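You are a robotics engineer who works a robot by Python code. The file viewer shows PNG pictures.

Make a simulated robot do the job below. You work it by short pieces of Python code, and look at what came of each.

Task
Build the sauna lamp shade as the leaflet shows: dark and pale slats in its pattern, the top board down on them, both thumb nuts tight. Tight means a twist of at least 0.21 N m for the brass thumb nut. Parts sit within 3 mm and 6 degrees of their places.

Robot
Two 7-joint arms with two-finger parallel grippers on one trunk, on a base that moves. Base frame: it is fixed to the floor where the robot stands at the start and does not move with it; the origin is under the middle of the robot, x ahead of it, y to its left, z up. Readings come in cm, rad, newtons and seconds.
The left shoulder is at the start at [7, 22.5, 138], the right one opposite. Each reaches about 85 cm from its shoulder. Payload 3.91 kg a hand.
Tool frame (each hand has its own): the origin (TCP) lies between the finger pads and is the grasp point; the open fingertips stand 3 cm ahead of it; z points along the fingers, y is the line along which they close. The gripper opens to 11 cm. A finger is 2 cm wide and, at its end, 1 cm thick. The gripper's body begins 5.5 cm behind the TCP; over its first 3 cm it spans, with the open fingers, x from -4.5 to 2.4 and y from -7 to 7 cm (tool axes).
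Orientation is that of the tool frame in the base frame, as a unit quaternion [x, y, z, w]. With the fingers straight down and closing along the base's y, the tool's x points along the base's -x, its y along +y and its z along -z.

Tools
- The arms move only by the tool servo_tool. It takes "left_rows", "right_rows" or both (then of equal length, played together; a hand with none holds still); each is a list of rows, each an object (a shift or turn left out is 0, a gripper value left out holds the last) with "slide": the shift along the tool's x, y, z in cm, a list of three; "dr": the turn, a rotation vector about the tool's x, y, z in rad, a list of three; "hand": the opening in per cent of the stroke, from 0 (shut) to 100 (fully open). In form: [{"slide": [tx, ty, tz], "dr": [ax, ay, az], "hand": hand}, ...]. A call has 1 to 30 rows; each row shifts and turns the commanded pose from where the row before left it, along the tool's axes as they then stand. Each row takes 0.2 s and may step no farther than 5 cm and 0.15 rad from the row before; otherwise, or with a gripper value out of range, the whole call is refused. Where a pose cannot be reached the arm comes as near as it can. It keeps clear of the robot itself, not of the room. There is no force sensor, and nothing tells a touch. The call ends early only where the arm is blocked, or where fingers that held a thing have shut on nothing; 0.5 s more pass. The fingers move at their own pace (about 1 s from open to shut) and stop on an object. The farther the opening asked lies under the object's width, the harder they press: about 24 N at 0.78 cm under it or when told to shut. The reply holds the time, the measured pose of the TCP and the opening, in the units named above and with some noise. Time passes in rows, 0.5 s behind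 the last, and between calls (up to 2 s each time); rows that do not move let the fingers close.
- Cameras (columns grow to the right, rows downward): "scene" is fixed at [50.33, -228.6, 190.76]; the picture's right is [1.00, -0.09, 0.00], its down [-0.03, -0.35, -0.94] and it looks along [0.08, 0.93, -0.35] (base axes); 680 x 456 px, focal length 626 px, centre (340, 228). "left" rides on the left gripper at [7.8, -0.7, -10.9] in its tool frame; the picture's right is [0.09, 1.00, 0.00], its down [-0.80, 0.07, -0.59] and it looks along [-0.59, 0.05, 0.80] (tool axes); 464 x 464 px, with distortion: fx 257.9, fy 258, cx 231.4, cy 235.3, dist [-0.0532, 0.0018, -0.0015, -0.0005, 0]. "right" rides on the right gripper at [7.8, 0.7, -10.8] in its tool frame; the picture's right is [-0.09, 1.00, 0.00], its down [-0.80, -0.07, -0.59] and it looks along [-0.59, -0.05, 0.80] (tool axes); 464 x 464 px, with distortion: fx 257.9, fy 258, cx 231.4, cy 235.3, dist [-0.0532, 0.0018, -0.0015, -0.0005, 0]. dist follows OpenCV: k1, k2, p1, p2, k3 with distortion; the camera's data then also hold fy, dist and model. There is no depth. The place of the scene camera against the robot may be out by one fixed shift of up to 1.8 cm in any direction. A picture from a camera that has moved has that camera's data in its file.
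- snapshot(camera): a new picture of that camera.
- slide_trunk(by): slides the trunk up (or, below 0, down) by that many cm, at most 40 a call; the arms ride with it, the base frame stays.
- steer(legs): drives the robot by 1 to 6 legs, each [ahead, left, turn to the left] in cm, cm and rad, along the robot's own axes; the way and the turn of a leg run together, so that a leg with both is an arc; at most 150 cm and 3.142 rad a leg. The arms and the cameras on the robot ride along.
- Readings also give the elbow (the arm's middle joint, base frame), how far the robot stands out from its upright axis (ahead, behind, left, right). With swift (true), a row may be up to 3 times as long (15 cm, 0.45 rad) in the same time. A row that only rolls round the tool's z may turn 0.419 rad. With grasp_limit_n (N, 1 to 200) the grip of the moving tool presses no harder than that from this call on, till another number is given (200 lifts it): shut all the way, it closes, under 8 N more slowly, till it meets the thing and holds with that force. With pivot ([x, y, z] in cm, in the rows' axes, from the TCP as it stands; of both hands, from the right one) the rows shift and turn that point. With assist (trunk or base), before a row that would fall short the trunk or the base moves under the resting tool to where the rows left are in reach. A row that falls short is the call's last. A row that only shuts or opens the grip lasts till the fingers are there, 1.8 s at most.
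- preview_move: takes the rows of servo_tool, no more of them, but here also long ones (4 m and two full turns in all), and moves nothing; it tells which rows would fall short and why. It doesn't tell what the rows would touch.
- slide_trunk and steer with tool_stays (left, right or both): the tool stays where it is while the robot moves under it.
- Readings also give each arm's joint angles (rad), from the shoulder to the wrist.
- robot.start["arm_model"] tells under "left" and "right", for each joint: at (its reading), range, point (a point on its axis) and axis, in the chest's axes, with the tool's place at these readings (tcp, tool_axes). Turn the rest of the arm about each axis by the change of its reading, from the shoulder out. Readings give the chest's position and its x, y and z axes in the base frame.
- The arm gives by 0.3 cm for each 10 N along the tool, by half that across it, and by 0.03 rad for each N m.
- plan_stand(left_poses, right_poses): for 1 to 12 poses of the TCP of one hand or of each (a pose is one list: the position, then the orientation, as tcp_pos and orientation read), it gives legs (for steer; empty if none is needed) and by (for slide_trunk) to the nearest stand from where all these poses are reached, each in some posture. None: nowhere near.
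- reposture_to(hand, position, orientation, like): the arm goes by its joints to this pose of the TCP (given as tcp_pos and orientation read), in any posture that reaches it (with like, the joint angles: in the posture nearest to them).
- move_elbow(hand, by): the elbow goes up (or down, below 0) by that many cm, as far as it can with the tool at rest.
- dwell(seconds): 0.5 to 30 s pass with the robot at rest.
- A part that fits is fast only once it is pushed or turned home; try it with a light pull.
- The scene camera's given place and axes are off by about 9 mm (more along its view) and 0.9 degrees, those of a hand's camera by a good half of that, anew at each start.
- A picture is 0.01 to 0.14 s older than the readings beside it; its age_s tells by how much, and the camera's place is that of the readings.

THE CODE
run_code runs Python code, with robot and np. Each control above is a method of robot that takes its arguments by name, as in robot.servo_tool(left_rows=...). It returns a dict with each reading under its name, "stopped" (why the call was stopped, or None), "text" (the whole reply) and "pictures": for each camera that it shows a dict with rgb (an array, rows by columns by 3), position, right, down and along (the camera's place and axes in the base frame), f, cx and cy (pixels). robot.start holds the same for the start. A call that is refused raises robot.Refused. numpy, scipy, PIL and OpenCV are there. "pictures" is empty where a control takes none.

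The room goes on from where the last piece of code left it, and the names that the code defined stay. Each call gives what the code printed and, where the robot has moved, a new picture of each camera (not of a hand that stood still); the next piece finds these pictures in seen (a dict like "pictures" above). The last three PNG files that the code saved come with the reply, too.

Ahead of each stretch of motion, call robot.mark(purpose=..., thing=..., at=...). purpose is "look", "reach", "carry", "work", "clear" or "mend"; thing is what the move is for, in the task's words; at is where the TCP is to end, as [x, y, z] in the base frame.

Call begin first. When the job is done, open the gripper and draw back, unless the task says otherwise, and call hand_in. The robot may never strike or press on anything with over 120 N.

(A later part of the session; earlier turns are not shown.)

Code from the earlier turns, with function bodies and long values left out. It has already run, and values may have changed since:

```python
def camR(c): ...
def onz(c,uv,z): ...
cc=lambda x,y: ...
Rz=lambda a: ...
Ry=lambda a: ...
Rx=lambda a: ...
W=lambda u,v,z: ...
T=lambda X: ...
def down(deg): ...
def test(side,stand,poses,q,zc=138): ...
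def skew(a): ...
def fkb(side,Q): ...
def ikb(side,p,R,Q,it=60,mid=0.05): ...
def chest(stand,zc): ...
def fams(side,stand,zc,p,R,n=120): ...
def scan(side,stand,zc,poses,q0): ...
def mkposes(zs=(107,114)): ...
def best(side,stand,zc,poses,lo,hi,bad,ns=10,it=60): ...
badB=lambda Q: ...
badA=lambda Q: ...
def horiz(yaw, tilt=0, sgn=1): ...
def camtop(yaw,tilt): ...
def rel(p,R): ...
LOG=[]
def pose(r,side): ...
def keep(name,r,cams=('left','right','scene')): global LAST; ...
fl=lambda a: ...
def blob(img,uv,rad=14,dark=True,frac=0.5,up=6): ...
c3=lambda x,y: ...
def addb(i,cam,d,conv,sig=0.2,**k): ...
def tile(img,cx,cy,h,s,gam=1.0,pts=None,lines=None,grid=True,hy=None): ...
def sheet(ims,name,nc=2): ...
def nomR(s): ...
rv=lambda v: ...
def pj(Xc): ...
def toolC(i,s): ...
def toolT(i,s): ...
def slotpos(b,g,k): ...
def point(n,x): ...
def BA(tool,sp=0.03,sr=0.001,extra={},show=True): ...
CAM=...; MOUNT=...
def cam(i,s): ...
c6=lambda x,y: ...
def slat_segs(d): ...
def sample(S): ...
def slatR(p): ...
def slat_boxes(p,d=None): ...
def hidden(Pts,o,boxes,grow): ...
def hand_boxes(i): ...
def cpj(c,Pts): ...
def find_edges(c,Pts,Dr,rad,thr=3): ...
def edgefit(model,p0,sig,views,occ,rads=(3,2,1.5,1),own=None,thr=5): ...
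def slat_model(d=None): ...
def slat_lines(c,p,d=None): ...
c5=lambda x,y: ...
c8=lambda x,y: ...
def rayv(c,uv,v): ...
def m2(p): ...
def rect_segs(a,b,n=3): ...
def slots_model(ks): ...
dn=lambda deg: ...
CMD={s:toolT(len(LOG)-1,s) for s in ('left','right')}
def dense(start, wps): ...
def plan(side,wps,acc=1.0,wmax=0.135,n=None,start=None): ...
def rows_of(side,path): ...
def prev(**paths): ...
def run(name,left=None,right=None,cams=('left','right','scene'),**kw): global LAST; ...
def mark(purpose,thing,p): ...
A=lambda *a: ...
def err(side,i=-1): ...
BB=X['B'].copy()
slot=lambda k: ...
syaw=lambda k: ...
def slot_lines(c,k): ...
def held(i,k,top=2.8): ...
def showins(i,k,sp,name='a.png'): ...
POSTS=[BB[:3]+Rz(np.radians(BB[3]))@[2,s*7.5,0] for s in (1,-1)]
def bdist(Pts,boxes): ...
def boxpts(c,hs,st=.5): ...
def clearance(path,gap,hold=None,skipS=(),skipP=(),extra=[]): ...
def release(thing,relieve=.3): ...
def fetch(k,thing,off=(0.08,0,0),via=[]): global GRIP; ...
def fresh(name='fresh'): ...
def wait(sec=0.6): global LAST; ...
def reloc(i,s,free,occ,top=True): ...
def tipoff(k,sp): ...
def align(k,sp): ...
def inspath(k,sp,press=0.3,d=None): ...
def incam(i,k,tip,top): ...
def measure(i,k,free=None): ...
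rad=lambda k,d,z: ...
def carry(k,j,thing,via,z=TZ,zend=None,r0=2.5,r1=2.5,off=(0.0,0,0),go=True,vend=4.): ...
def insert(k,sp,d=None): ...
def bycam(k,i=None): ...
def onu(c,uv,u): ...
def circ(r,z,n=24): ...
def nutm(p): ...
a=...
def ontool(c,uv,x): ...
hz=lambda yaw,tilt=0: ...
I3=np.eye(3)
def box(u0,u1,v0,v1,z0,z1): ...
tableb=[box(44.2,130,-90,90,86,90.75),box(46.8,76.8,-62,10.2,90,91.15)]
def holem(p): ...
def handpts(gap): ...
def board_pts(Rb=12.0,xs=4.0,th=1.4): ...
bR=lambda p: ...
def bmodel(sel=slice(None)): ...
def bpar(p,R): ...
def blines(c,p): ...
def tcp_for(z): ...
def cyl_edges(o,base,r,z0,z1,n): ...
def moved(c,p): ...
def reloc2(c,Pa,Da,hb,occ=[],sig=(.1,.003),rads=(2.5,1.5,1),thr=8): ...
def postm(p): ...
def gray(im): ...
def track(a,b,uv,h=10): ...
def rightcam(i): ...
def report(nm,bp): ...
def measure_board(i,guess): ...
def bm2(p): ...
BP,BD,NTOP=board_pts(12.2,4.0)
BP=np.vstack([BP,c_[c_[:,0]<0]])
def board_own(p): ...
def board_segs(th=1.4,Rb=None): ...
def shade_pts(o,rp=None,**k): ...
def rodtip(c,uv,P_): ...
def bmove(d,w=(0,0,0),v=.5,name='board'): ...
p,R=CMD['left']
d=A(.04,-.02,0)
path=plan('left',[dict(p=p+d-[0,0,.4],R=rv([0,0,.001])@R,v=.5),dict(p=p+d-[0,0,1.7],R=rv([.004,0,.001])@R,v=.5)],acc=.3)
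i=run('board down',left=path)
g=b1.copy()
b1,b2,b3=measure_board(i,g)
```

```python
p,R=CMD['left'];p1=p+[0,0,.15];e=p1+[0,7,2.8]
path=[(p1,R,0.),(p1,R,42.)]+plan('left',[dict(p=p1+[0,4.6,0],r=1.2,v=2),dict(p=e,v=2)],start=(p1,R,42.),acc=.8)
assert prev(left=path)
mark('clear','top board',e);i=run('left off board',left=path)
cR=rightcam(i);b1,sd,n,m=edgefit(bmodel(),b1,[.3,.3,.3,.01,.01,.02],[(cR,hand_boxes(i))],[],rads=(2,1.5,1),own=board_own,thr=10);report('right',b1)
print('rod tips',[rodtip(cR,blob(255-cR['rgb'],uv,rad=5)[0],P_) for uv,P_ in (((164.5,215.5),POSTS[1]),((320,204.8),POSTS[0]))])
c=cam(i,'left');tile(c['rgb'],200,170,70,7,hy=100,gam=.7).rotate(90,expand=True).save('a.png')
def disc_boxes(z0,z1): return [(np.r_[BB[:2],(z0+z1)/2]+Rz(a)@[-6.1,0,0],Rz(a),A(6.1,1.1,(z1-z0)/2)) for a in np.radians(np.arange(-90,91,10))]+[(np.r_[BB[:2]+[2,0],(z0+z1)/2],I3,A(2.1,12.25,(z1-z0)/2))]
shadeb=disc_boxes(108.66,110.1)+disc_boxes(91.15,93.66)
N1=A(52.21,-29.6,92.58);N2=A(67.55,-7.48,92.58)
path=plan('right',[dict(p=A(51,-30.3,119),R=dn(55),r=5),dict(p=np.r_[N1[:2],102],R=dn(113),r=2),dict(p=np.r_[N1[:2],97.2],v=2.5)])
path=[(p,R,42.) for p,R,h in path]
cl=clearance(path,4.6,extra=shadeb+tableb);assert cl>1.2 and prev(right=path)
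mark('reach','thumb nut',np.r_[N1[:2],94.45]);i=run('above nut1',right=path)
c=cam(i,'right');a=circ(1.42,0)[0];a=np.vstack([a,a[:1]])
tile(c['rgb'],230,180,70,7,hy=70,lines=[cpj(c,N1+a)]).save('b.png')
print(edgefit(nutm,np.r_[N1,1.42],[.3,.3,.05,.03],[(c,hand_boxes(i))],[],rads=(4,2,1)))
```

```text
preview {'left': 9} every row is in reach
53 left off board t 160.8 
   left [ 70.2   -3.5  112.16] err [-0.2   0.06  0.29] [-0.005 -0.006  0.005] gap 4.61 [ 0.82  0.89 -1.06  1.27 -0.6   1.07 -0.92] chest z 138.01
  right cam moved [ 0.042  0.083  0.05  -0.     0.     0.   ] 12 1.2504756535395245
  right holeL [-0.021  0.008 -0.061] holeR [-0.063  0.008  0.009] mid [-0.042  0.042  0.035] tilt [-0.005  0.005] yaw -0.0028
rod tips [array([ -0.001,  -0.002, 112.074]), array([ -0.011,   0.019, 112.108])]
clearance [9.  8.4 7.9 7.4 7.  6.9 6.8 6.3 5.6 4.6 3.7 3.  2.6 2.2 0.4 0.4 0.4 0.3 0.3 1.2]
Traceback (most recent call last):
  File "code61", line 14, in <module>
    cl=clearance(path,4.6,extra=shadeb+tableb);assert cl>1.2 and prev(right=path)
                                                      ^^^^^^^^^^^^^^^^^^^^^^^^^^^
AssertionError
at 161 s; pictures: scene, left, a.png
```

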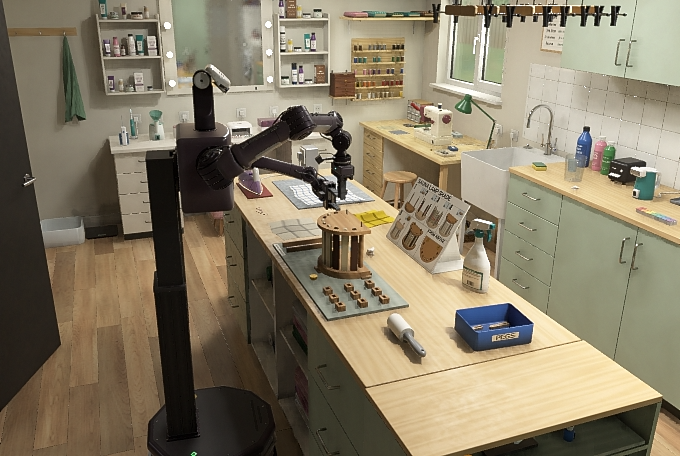

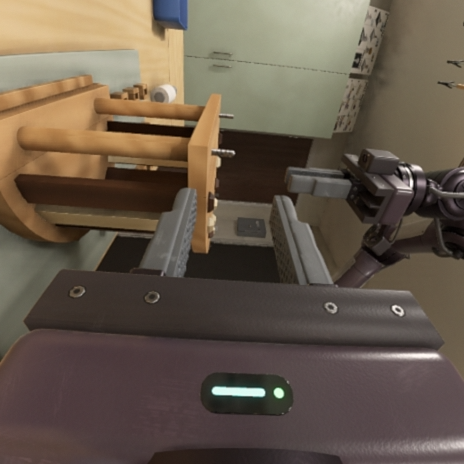

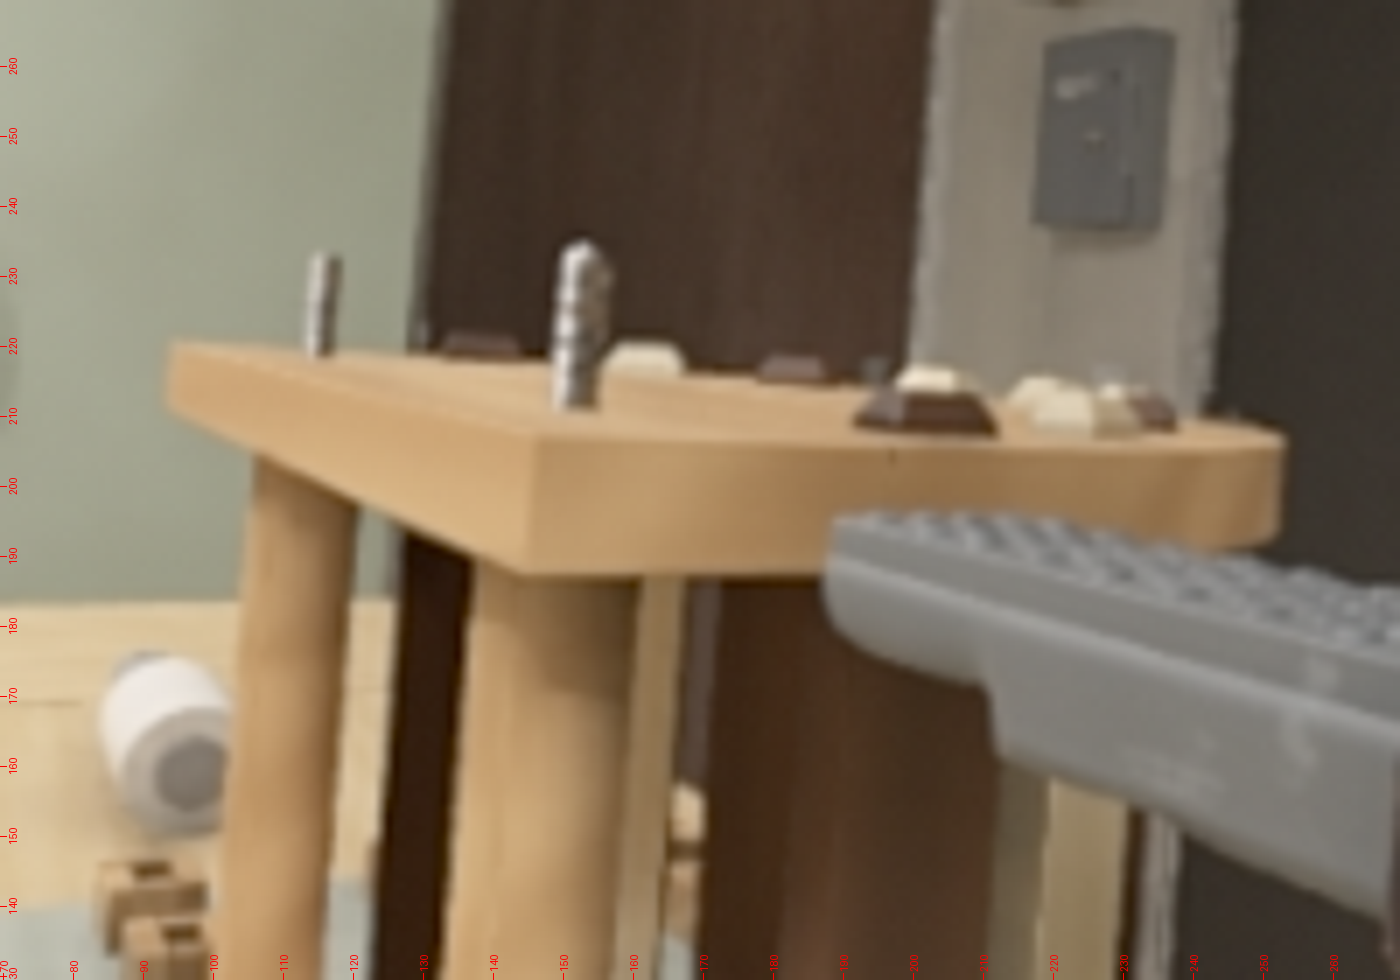

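```python
OUT1=N1[:2]+3*(N1-BB[:3])[:2]/np.linalg.norm((N1-BB[:3])[:2])
path=plan('right',[dict(p=np.r_[OUT1,118],R=dn(55),r=6),dict(p=np.r_[OUT1,99],R=dn(110),r=2.5),dict(p=np.r_[N1[:2],96.6],R=dn(113),v=2.5)])
path=[(p,R,42.) for p,R,h in path]
cl=clearance(path,4.6,extra=shadeb+tableb);assert cl>1.2 and prev(right=path)
mark('reach','thumb nut',np.r_[N1[:2],94.45]);i=run('above nut1',right=path)
c=cam(i,'right');ring=circ(1.42,0)[0];ring=np.vstack([ring,ring[:1]])
tile(c['rgb'],230,180,70,7,hy=70,lines=[cpj(c,N1+ring)]).save('b.png')
print(edgefit(nutm,np.r_[N1,1.42],[.3,.3,.05,.03],[(c,hand_boxes(i))],[],rads=(4,2,1)));print(toolC(i,'right')[0])
```

```text
clearance [8.9 8.2 7.6 7.  6.6 6.5 6.5 6.4 6.1 5.9 5.4 4.2 2.5 2.3 2.8 3.1 2.1 1.9 2. ]
preview {'right': 20} every row is in reach
54 above nut1 t 165.1 
   right [ 52.18 -29.63  96.7 ] err [-0.03 -0.03  0.1 ] [-0.003 -0.003 -0.004] gap 4.68 [ 1.65  0.47 -2.18  1.84 -0.99 -0.09  0.82] chest z 137.98
(array([ 52.139, -29.566,  92.579,   1.414]), array([0.011, 0.025, 0.049, 0.008]), [24], 0.16)
[ 52.158 -29.766  96.638]
at 165 s; pictures: scene, right, b.png
```

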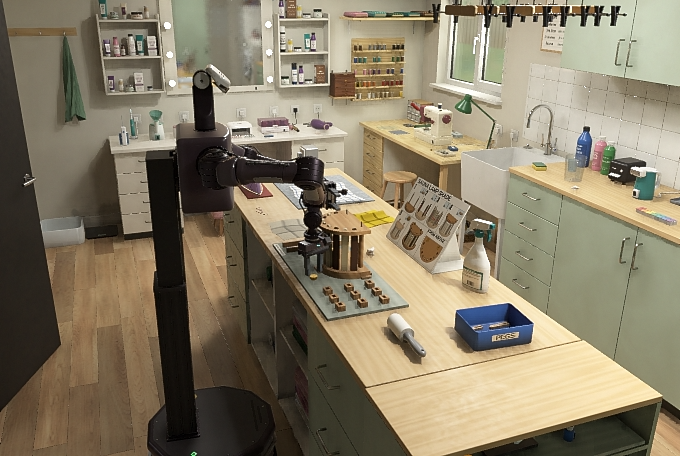

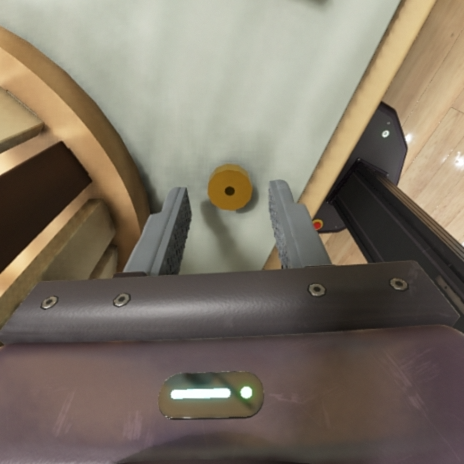

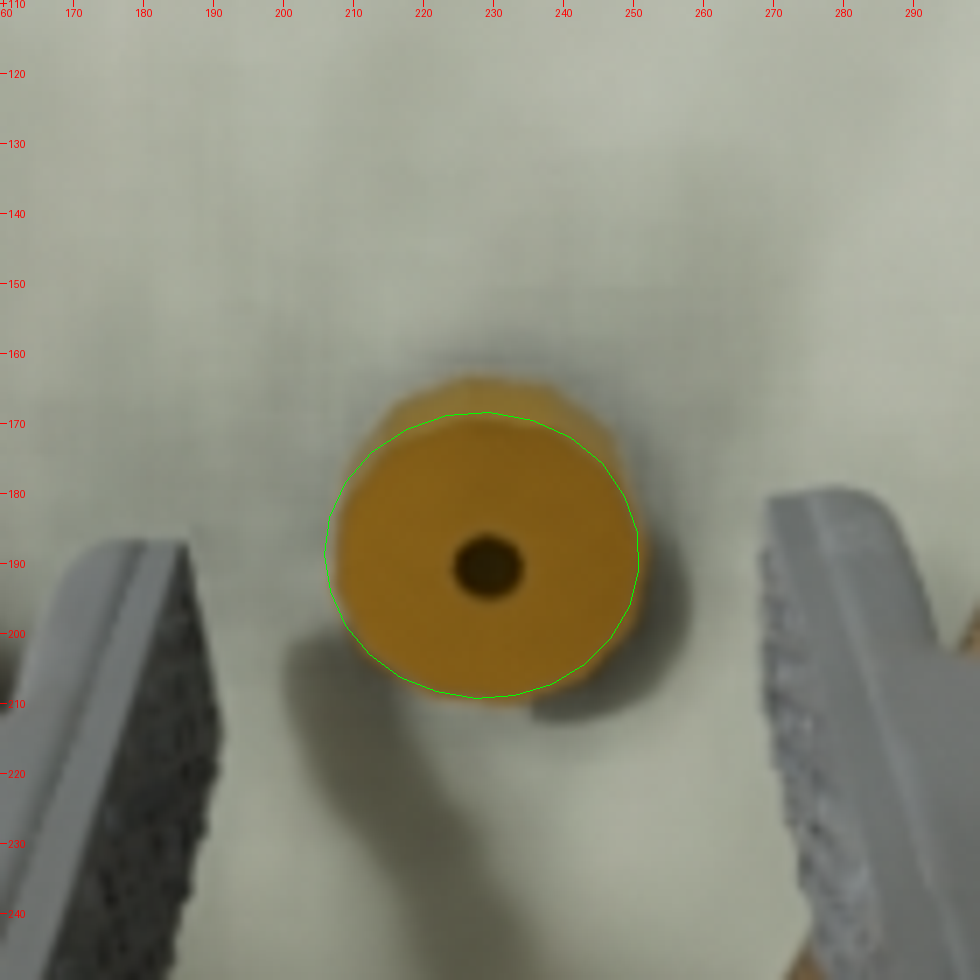

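```python
def nutfit(c,hb,p0,r=1.4,zs=.05):
    p,sd,n,m=edgefit(nutm,np.r_[p0,1.41],[.3,.3,zs,.01],[(c,hb)],[],rads=(4,2,1.5),thr=4)
    a,b=circ(p[3],0,120);q,nn,ok=find_edges(c,a+p[:3],b,1.5,6);ok&=~hidden(a+p[:3],c['position'],hb,.05)
    w=np.array([onz(c,x,p[2]) for x in q[ok]])-p[:3];th=np.arctan2(w[:,1],w[:,0]);rr=np.hypot(w[:,0],w[:,1]);rr0=rr-rr.mean()
    f={k:(rr0*np.exp(1j*k*th)).mean()*2 for k in (8,10,12,14,16,18,20)};print({k:round(abs(v),3) for k,v in f.items()},'r',rr.mean().round(3),'vertex at',np.degrees(np.angle(f[12])/12).round(1))
    return p[:3],np.degrees(np.angle(f[12])/12)
print(nutfit(c,hand_boxes(i),N1))
for j in (6,7,25,26):print(nutfit(cam(j,'right'),hand_boxes(j),N2))
```

```text
{8: np.float64(0.001), 10: np.float64(0.003), 12: np.float64(0.019), 14: np.float64(0.002), 16: np.float64(0.002), 18: np.float64(0.002), 20: np.float64(0.002)} r 1.411 vertex at -4.5
(array([ 52.14 , -29.569,  92.586]), np.float64(-4.456499029996462))
{8: np.float64(0.002), 10: np.float64(0.003), 12: np.float64(0.01), 14: np.float64(0.002), 16: np.float64(0.001), 18: np.float64(0.001), 20: np.float64(0.001)} r 1.434 vertex at -9.8
(array([67.553, -7.475, 92.594]), np.float64(-9.829885821165686))
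{8: np.float64(0.004), 10: np.float64(0.0), 12: np.float64(0.015), 14: np.float64(0.003), 16: np.float64(0.001), 18: np.float64(0.0), 20: np.float64(0.001)} r 1.434 vertex at -9.8
(array([67.558, -7.482, 92.595]), np.float64(-9.759141433117431))
{8: np.float64(0.008), 10: np.float64(0.005), 12: np.float64(0.014), 14: np.float64(0.003), 16: np.float64(0.003), 18: np.float64(0.002), 20: np.float64(0.001)} r 1.437 vertex at -10.8
(array([67.547, -7.476, 92.591]), np.float64(-10.756746731373136))
{8: np.float64(0.011), 10: np.float64(0.008), 12: np.float64(0.016), 14: np.float64(0.003), 16: np.float64(0.007), 18: np.float64(0.004), 20: np.float64(0.004)} r 1.437 vertex at -8.8
(array([67.534, -7.48 , 92.587]), np.float64(-8.831432925141652))
at 165 s; pictures: none, as the robot has not moved
```

```python
path=plan('right',[dict(p=A(52.17,-29.54,94.33),R=dn(130.5),v=3)]);cl=clearance(path,4.6,extra=shadeb);path.append((path[-1][0],path[-1][1],0.))
assert cl>.8 and prev(right=path)
i=run('grip nut1',right=path);c=cam(i,'right')
o=edgefit(nutm,np.r_[52.14,-29.57,92.58,1.41],[.3,.3,.1,.005],[(c,hand_boxes(i))],[],rads=(4,2,1),thr=4);print(o)
p,R=toolT(i,'right');uv,a_=blob(c['rgb'],cpj(c,o[0][:3]),rad=10);print('hole px',uv,a_,R.T@(onz(c,uv,92.58)-p),R.T@(o[0][:3]-p))
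tile(c['rgb'],230,200,60,8,hy=60,lines=[cpj(c,o[0][:3]+ring)]).save('b.png')
```

```text
clearance [2.  1.9 1.6 1.6 1.6]
preview {'right': 7} every row is in reach
55 grip nut1 t 167.5 
   right [ 52.14 -29.46  94.42] err [-0.03  0.08  0.09] [ 0.005 -0.008  0.   ] gap 2.76 [ 1.59  0.46 -2.19  1.79 -0.96 -0.12  0.48] chest z 138.07
(array([ 52.172, -29.44 ,  92.497,   1.408]), array([0.026, 0.033, 0.068, 0.005]), [16], 0.13)
hole px [228.054 207.144] 83.72222222222223 [ 0.052 -0.018  1.84 ] [-0.002 -0.02   1.923]
at 168 s; pictures: scene, right, b.png
```

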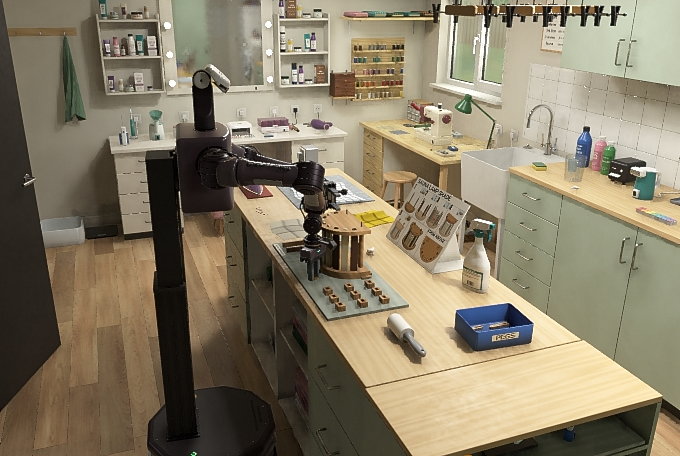

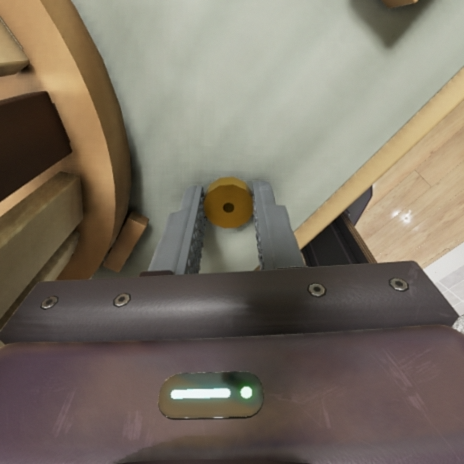

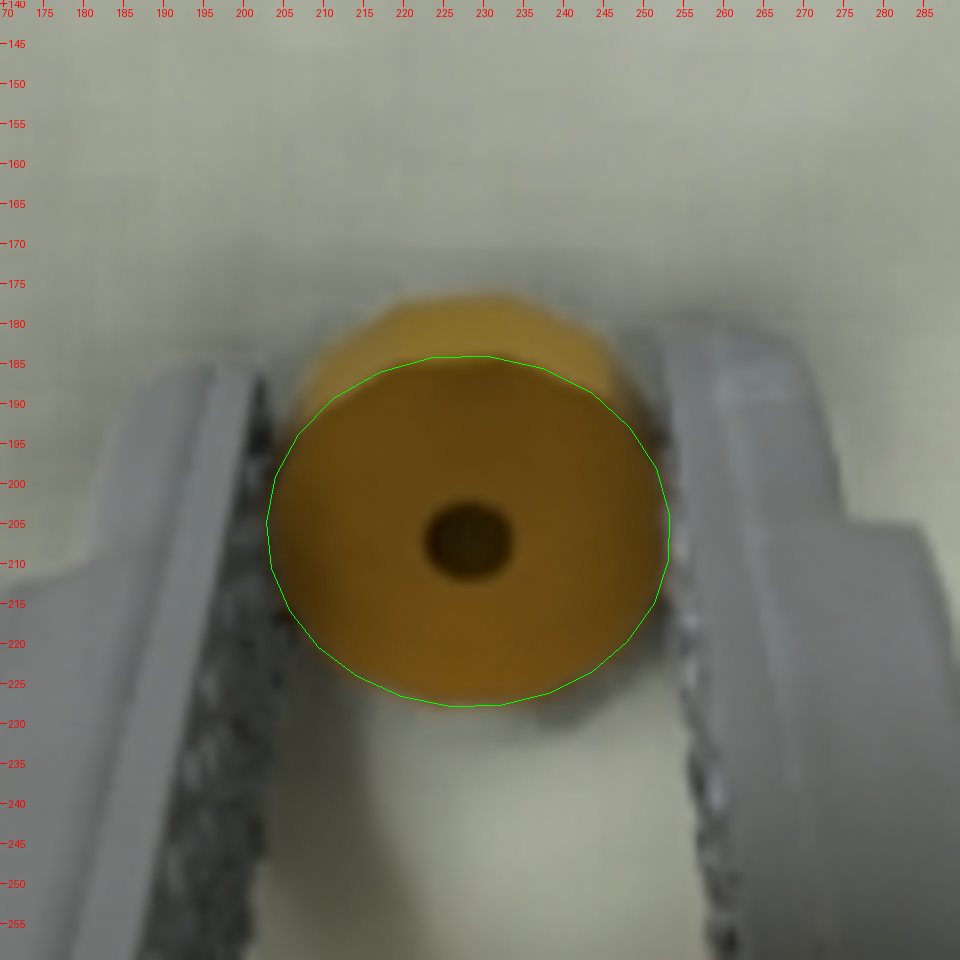

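```python
NUTP=boxpts([0,0,2.55],[1.42,1.42,.7]);ROD=[np.r_[P_[:2],112.07] for P_ in POSTS]
path=plan('right',[dict(p=np.r_[OUT1,99],R=dn(131),r=2.5,v=3),dict(p=np.r_[OUT1,117.5],R=dn(205),r=4),dict(p=np.r_[ROD[1][:2],117],R=dn(295),r=1),dict(p=np.r_[ROD[1][:2],115.8],v=1)])
cl=clearance(path,2.8,NUTP,extra=shadeb+hand_boxes(i)[:5]);assert cl>.3 and prev(right=path)
mark('carry','thumb nut',np.r_[ROD[1][:2],115.2]);i=run('nut1 over rod',right=path)
TOPB=np.r_[b1[:2],110.06,0,0,b1[5]]
def top_pts():
    k=np.arange(len(BP))>=NTOP;Pa,Da=bmodel(k)(TOPB);Ps=[Pa];Ds=[Da]
    Pa,Da=bmodel(slice(0,NTOP-20))(TOPB);return np.vstack(Ps+[Pa]),np.vstack(Ds+[Da])
def loc(i,s,extra_occ=[]):
    CAM.pop((i,s),None);c=cam(i,s);c['position']=c['position']+0.5*(toolC(i,s)[0]-toolT(i,s)[0]);Pa,Da=top_pts();ok=~hidden(Pa,c['position'],board_own(TOPB),-.01)
    if c['position'][2]<116: ok[-(NTOP-20):]=False
    Pa,Da=Pa[ok],Da[ok];Pb_,Db_=shade_pts(c['position']);ok=(Pb_[:,2]<108.2)&~hidden(Pb_,c['position'],shadeb[:20],.1)
    c=reloc2(c,np.vstack([Pa,Pb_[ok]]),np.vstack([Da,Db_[ok]]),hand_boxes(i),extra_occ,sig=(.1,.002),rads=(4,2.5,1.5,1));CAM[(i,s)]=(c['position'],camR(c));return c
def toolV(i,s):
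    o,R=CAM[(i,s)];R=R@MOUNT[s][1].T;return o-R@MOUNT[s][0],R
def nutview(i,k=1,side='right',other='left',nz=1.85,locate=True):
    c=loc(i,side) if locate else cam(i,side);p,R=toolV(i,side) if locate else toolT(i,side)
    print('  TCP by sight - rod',(p-ROD[k]).round(3),'nut bottom - rod',(p+R@[0,0,nz+1.4]-ROD[k]).round(3),'by arm',(toolT(i,side)[0]-ROD[k]).round(3))
    c2=loc(i,other);q=cpj(c2,ROD[k]);ax=[(cpj(c2,np.array([ROD[k]+[0,0,-2],ROD[k]+[0,0,3]])),'cyan')]
    rot=90 if other=='left' else 0
    sheet([tile(c2['rgb'],q[0],q[1],30,10,gam=.7).rotate(rot),tile(c2['rgb'],q[0],q[1],30,10,gam=.7,lines=ax+[cpj(c2,p+(ring+[0,0,z])@R.T) for z in (nz,nz+1.4)]).rotate(rot),tile(c['rgb'],230,195,50,6),tile(c['rgb'],230,150,150,2,lines=blines(c,TOPB))],'a.png')
nutview(i)
```

```text
clearance [2.1 2.2 2.4 2.8 2.9 3.1 3.7 5.2 6.8 7.1 7.2 7.3 6.8 5.9 4.8 4.1 3.5 3.3 3.3 3.3 3.2 2.  1.5 1.5 1.5 0.8 0.3]
preview {'right': 28} every row is in reach
56 nut1 over rod t 173.7 
   right [ 71.05 -29.92 115.93] err [0.05 0.06 0.13] [ 0.002 -0.004  0.003] gap 2.76 [ 2.05  0.13 -2.34  1.22 -1.04  0.67 -2.59] chest z 138.07
  reloc [-0.027  0.268 -0.074 -0.007  0.    -0.001] [0.035 0.052 0.019 0.003 0.002 0.001] [92] 0.29
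  TCP by sight - rod [0.01  0.121 3.848] nut bottom - rod [0.021 0.103 0.598] by arm [0.051 0.065 3.86 ]
  reloc [ 0.099  0.176 -0.003  0.003  0.001  0.001] [0.018 0.02  0.019 0.001 0.001 0.   ] [439] 0.24
at 174 s; pictures: scene, right, a.png
```

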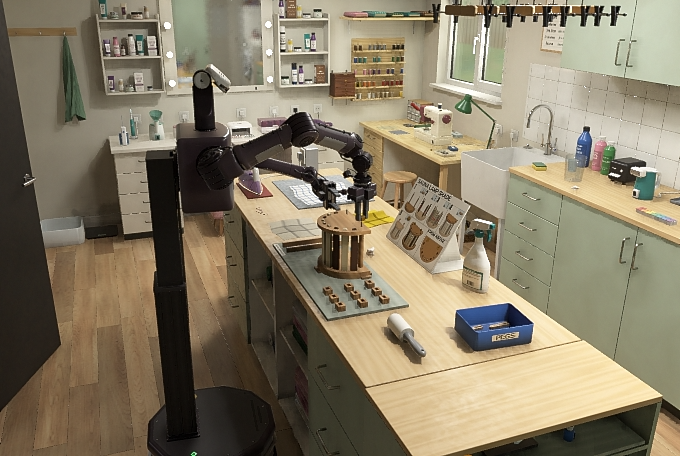

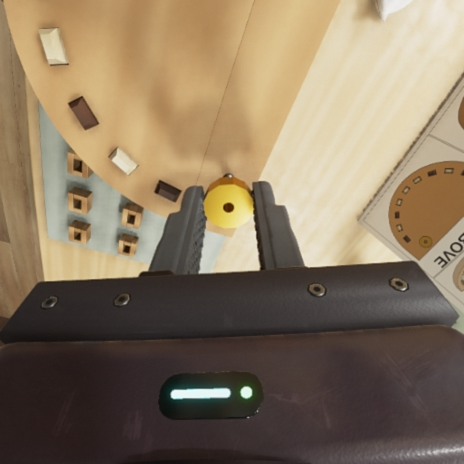

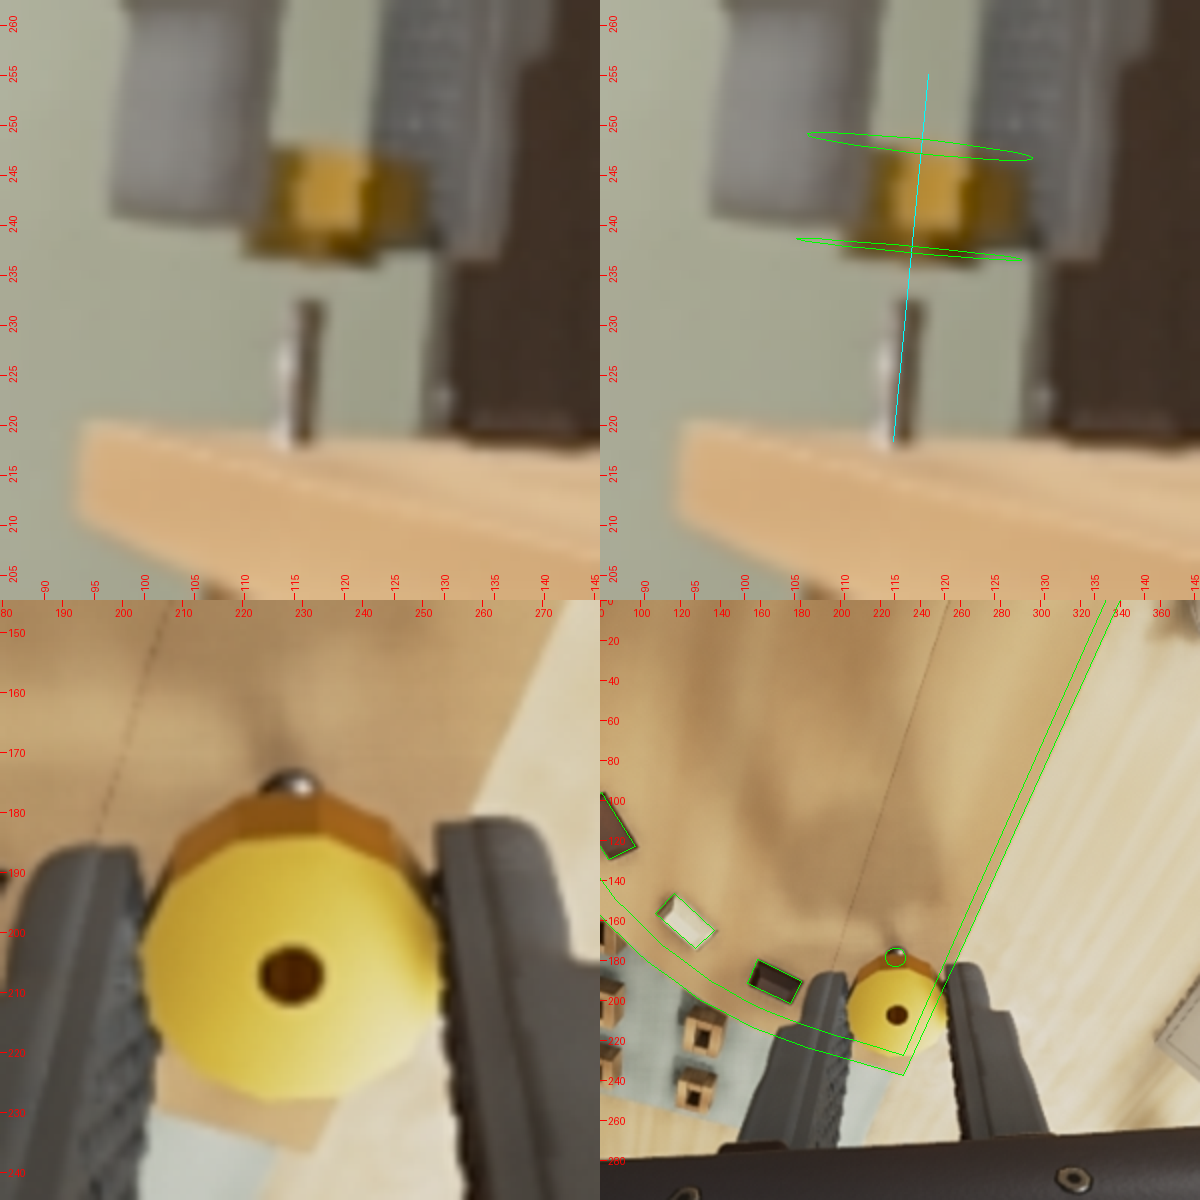

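```python
p,R=CMD['right'];d=A(-.01,-.07,0)
i=run('nut1 on tip',right=plan('right',[dict(p=p+d-[0,0,.2],v=.3),dict(p=p+d-[0,0,.8],v=.3)],acc=.3));nutview(i)
```

```text
57 nut1 on tip t 174.7 
   right [ 70.9  -30.11 115.23] err [-0.09 -0.05  0.23] [ 0.    -0.003  0.003] gap 2.76 [ 2.04  0.13 -2.35  1.22 -1.04  0.66 -2.59] chest z 138.07
  reloc [ 0.053  0.218 -0.145 -0.004 -0.001 -0.002] [0.043 0.046 0.02  0.003 0.002 0.001] [86] 0.24
  TCP by sight - rod [ 0.041 -0.     3.107] nut bottom - rod [ 0.055 -0.013 -0.143] by arm [-0.104 -0.121  3.16 ]
  reloc [ 0.177  0.12  -0.094  0.002  0.002  0.001] [0.018 0.02  0.02  0.001 0.001 0.   ] [437] 0.24
at 175 s; pictures: scene, right, a.png
```

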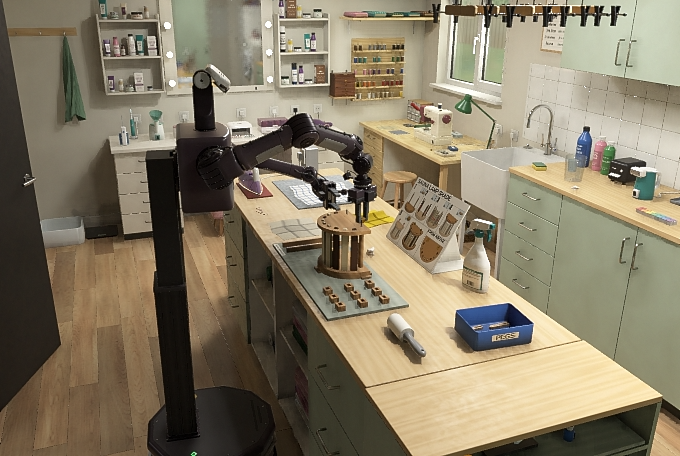

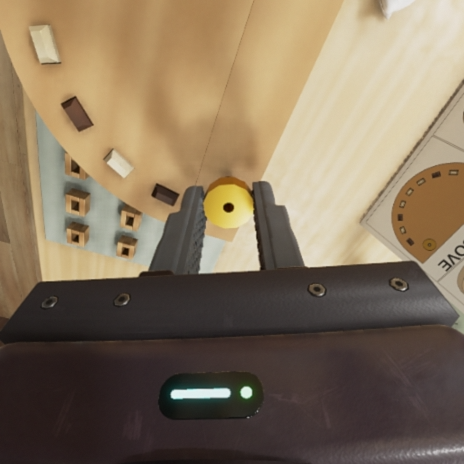

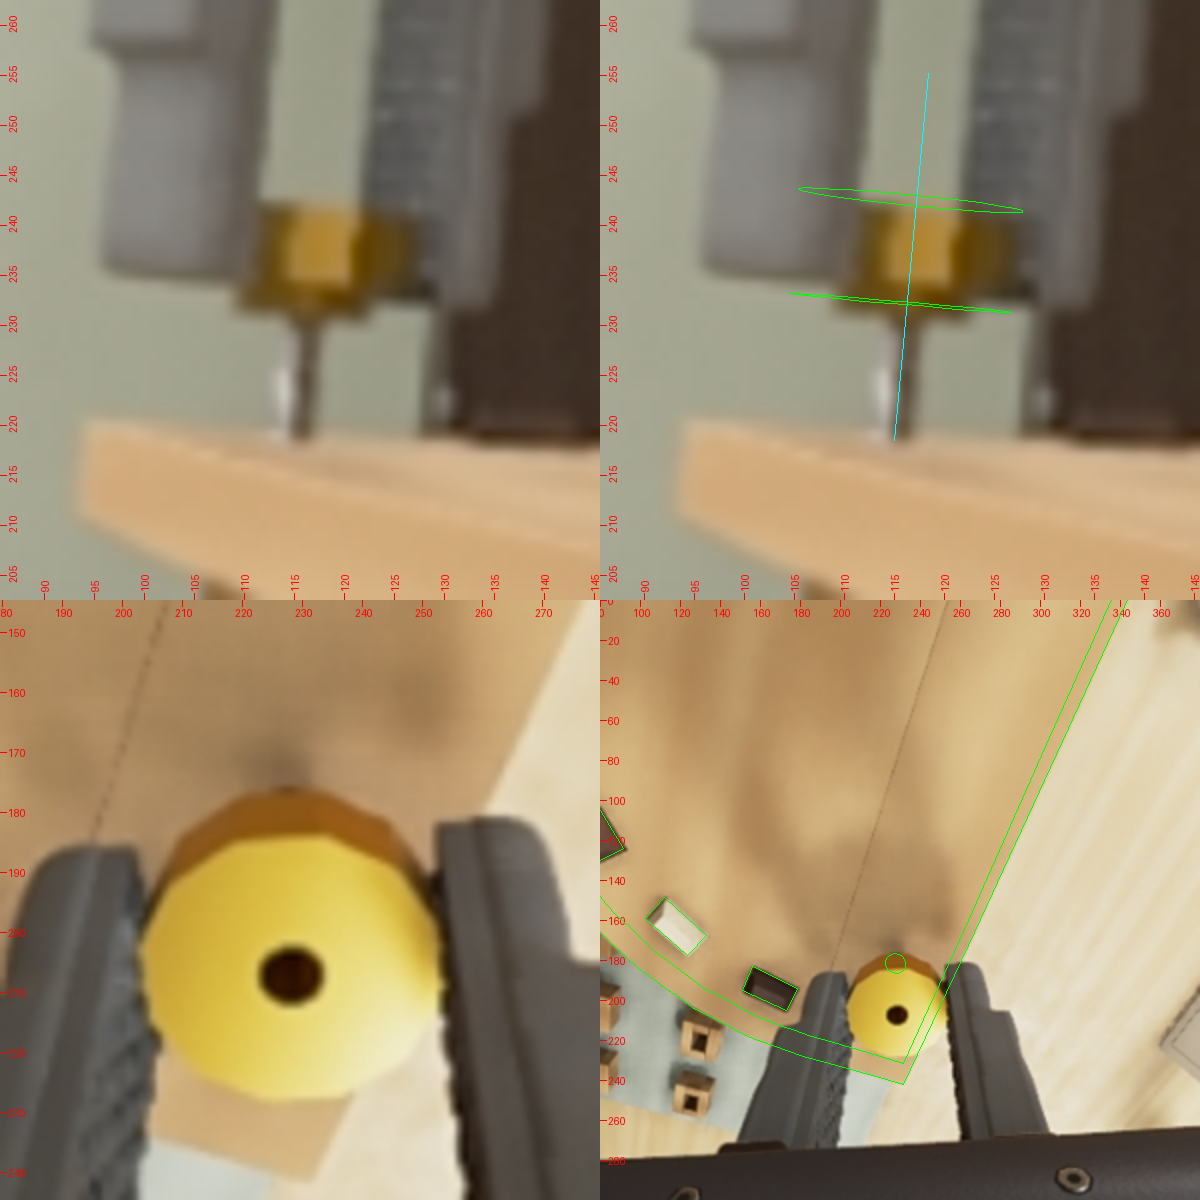

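```python
def roll(start,deg,dz=0,step=0.41,dxy=(0,0)):
    p,R,h=start;n=int(np.ceil(abs(np.radians(deg))/step+0.9));w=np.ones(n);w[0]=w[-1]=.55;s=np.cumsum(w)/w.sum()
    return [(p+A(dxy[0],dxy[1],dz)*t,R@Rz(np.radians(deg)*t),h) for t in s]   # deg>0: clockwise seen from above
path=roll((*CMD['right'],0.),300,-.45)
assert prev(right=path)
mark('work','thumb nut',np.r_[ROD[1][:2],113.4])
try: i=run('turn 1',right=path);nutview(i)
except robot.Refused as ex: print('refused',ex)
```

```text
preview {'right': 14} every row is in reach
58 turn 1 t 178.6 
   right [ 70.94 -29.96 114.75] err [-0.05  0.09  0.2 ] [ 0.001 -0.004  0.002] gap 2.76 [ 1.89  0.2  -2.08  1.13 -1.29  0.46  2.47] chest z 138.07
  reloc [-0.382 -0.036 -0.095  0.006 -0.019 -0.001] [0.093 0.035 0.042 0.002 0.006 0.001] [64] 0.22
  TCP by sight - rod [-0.237 -0.039  2.748] nut bottom - rod [-0.162 -0.014 -0.501] by arm [-0.064  0.024  2.68 ]
  reloc [ 0.221  0.088 -0.078  0.002  0.001 -0.002] [0.018 0.02  0.021 0.001 0.001 0.   ] [436] 0.24
at 179 s; pictures: scene, right, a.png
```

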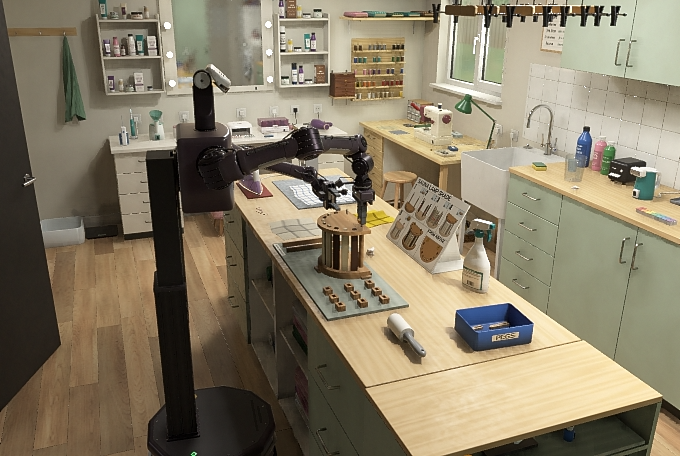

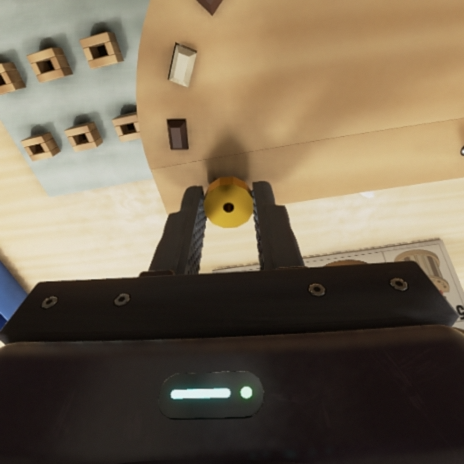

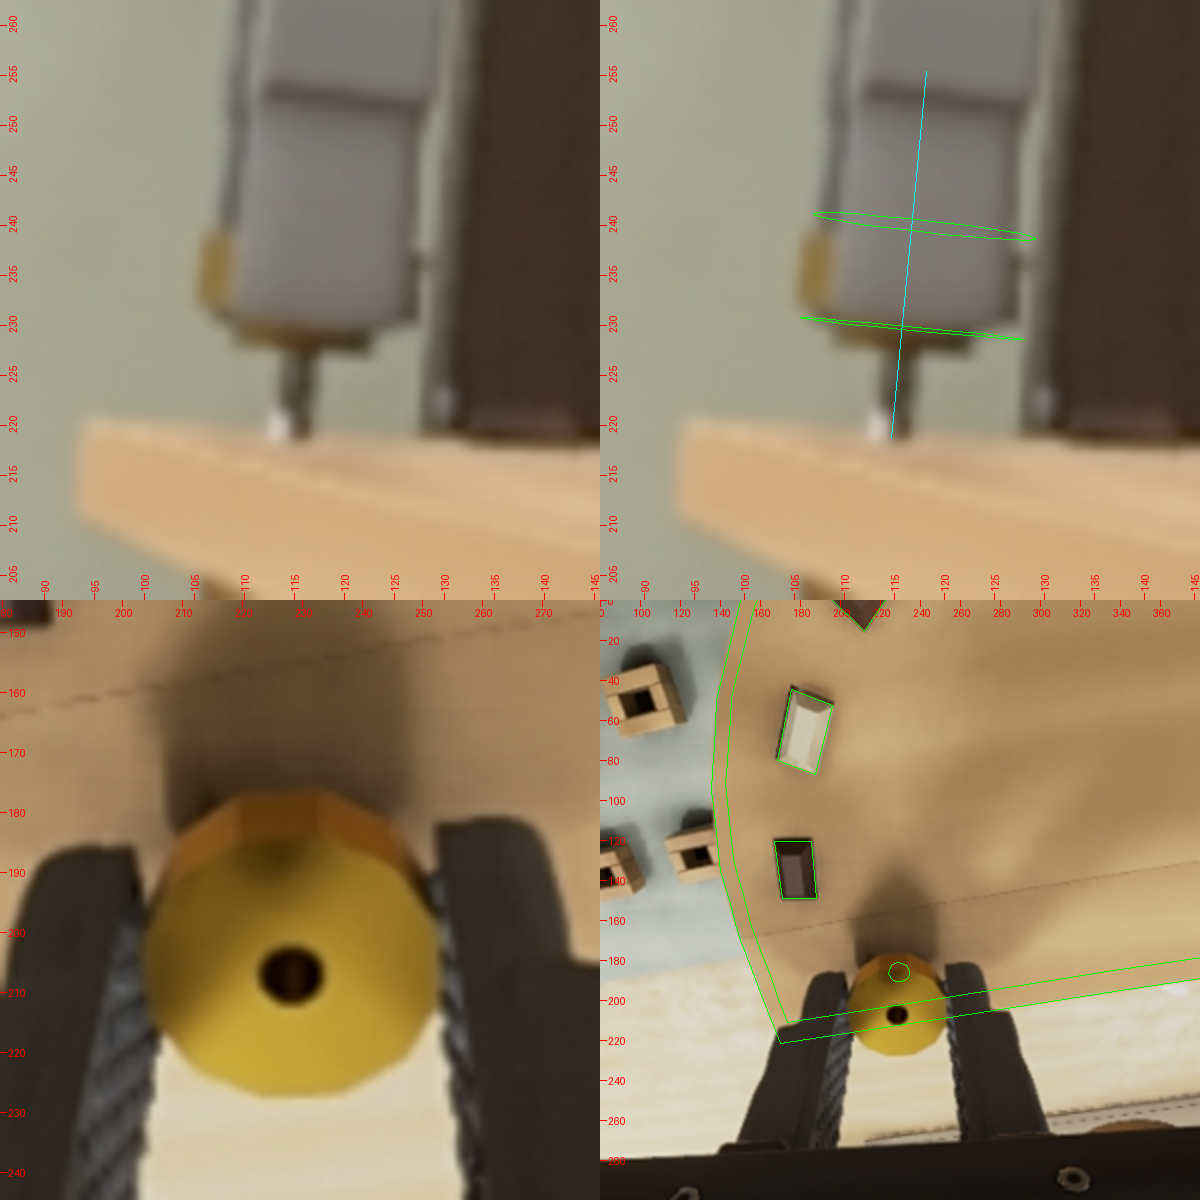

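```python
NOPEN=35.
p,R=CMD['right'];path=[(p,R,NOPEN)]+roll((p,R,NOPEN),-300)
assert prev(right=path)
i=run('unwind 1',right=path);nutview(i)
print(blob(LOG[i]['pics']['right']['rgb'],(228,207),rad=10))
```

```text
preview {'right': 15} every row is in reach
59 unwind 1 t 182.2 
   right [ 70.93 -29.92 114.78] err [-0.06  0.14  0.23] [-0.001 -0.002  0.001] gap 3.86 [ 2.03  0.13 -2.35  1.22 -1.04  0.66 -2.59] chest z 138.17
  reloc [ 0.086  0.29  -0.04  -0.007  0.    -0.003] [0.034 0.044 0.018 0.003 0.002 0.001] [82] 0.26
  TCP by sight - rod [0.041 0.144 2.708] nut bottom - rod [ 0.045  0.116 -0.542] by arm [-0.073  0.068  2.71 ]
  reloc [ 0.217  0.071 -0.075  0.003  0.001 -0.002] [0.019 0.02  0.022 0.001 0.001 0.   ] [436] 0.23
(array([225.891, 201.302]), np.float64(137.5))
at 182 s; pictures: scene, right, a.png
```

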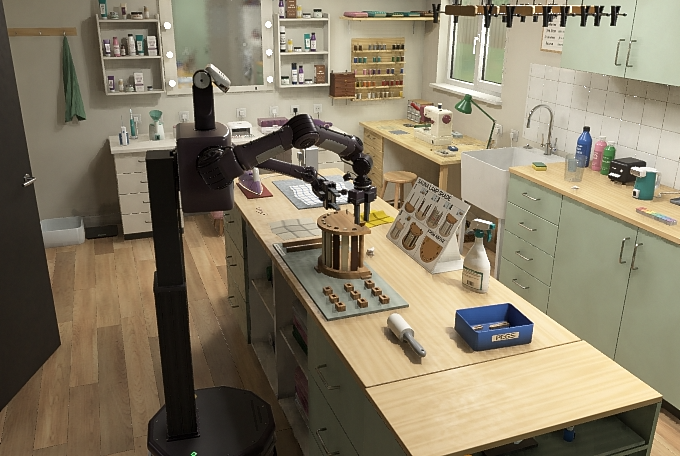

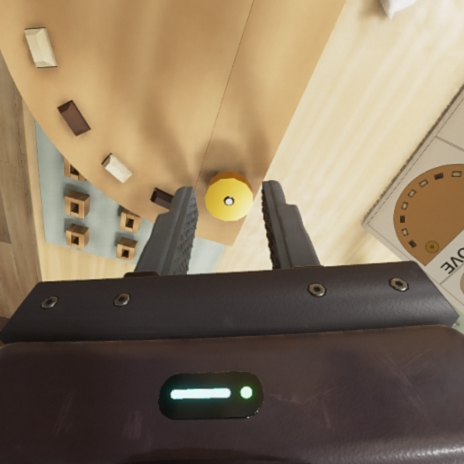

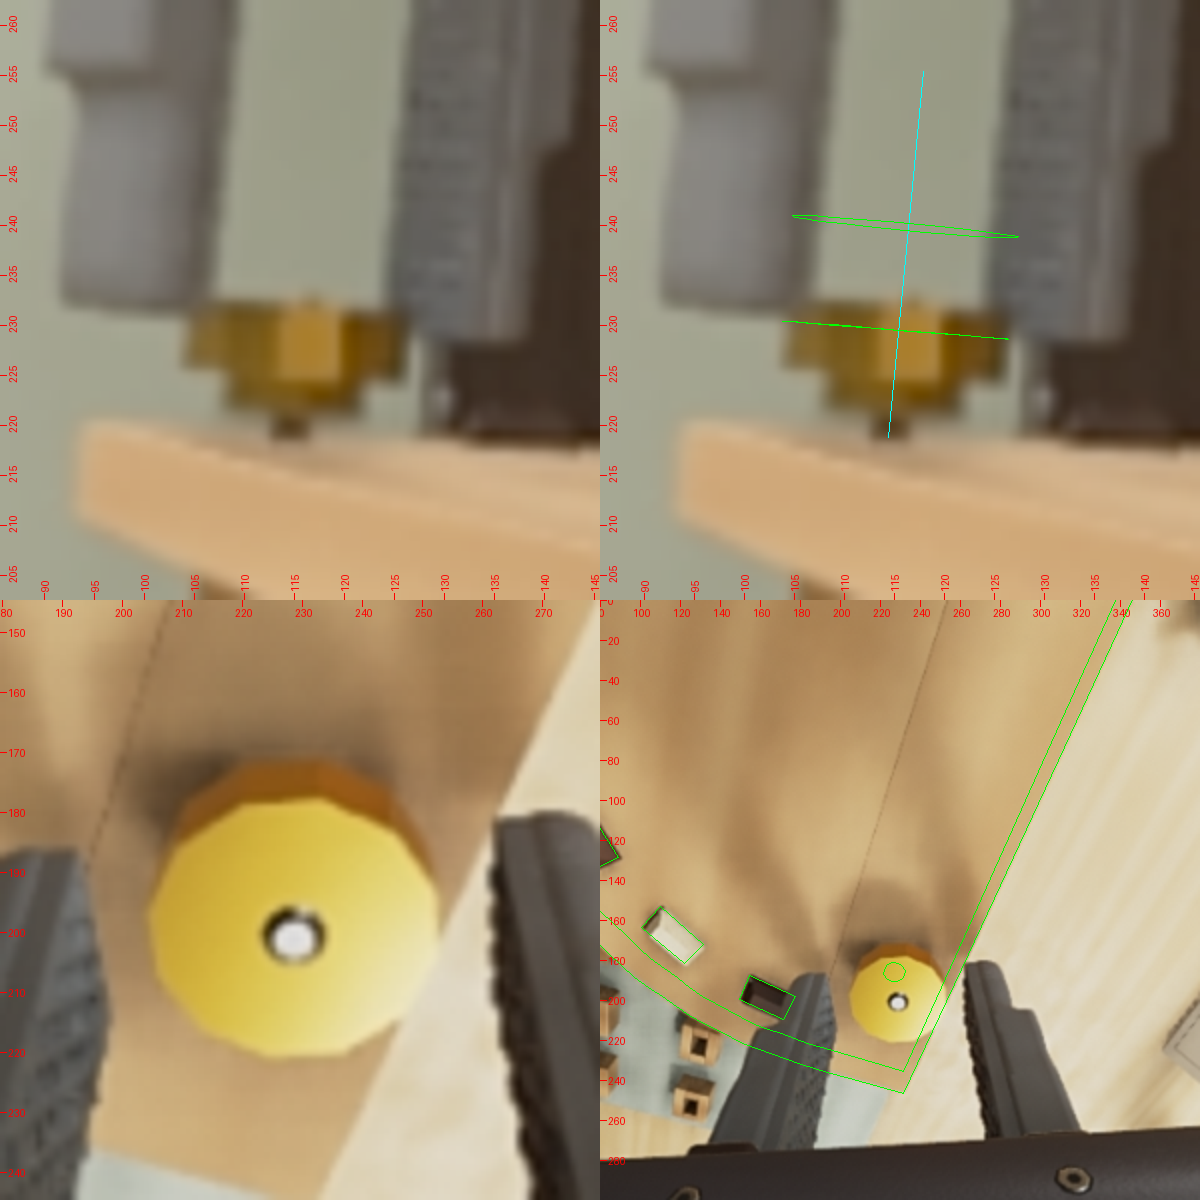

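```python
p,R=CMD['right'];path=plan('right',[dict(p=p+[0,-.07,-.88])],acc=.5);p=path[-1][0]
path+=[(p,R,0.)]+roll((p,R,0.),300,-.25)
assert prev(right=path)
i=run('turn 2',right=path,grasp_limit_n=18);nutview(i)
def side(js,k=1,s='left',name='b.png',h=16):
    q=cpj(cam(js[0],s),ROD[k]-[0,0,.8]);sheet([tile(LOG[j]['pics'][s]['rgb'],q[0],q[1],h,14,gam=.7).rotate(90 if s=='left' else 0) for j in js],name,3)
side([59,i])
```

```text
preview {'right': 18} every row is in reach
60 turn 2 t 186.9 
   right [ 71.17 -30.03 113.75] err [0.17 0.09 0.33] [ 0.001 -0.006 -0.004] gap 2.77 [ 1.87  0.2  -2.07  1.13 -1.29  0.44  2.48] chest z 137.93
  reloc [-0.083  0.001 -0.019  0.007 -0.001  0.002] [0.031 0.034 0.025 0.002 0.002 0.001] [52] 0.16
  TCP by sight - rod [ 0.069 -0.031  1.688] nut bottom - rod [ 0.091 -0.006 -1.562] by arm [ 0.165 -0.049  1.68 ]
  reloc [ 0.094  0.173 -0.07   0.003  0.001  0.001] [0.018 0.02  0.023 0.001 0.001 0.   ] [434] 0.24
at 187 s; pictures: scene, right, a.png, b.png
```

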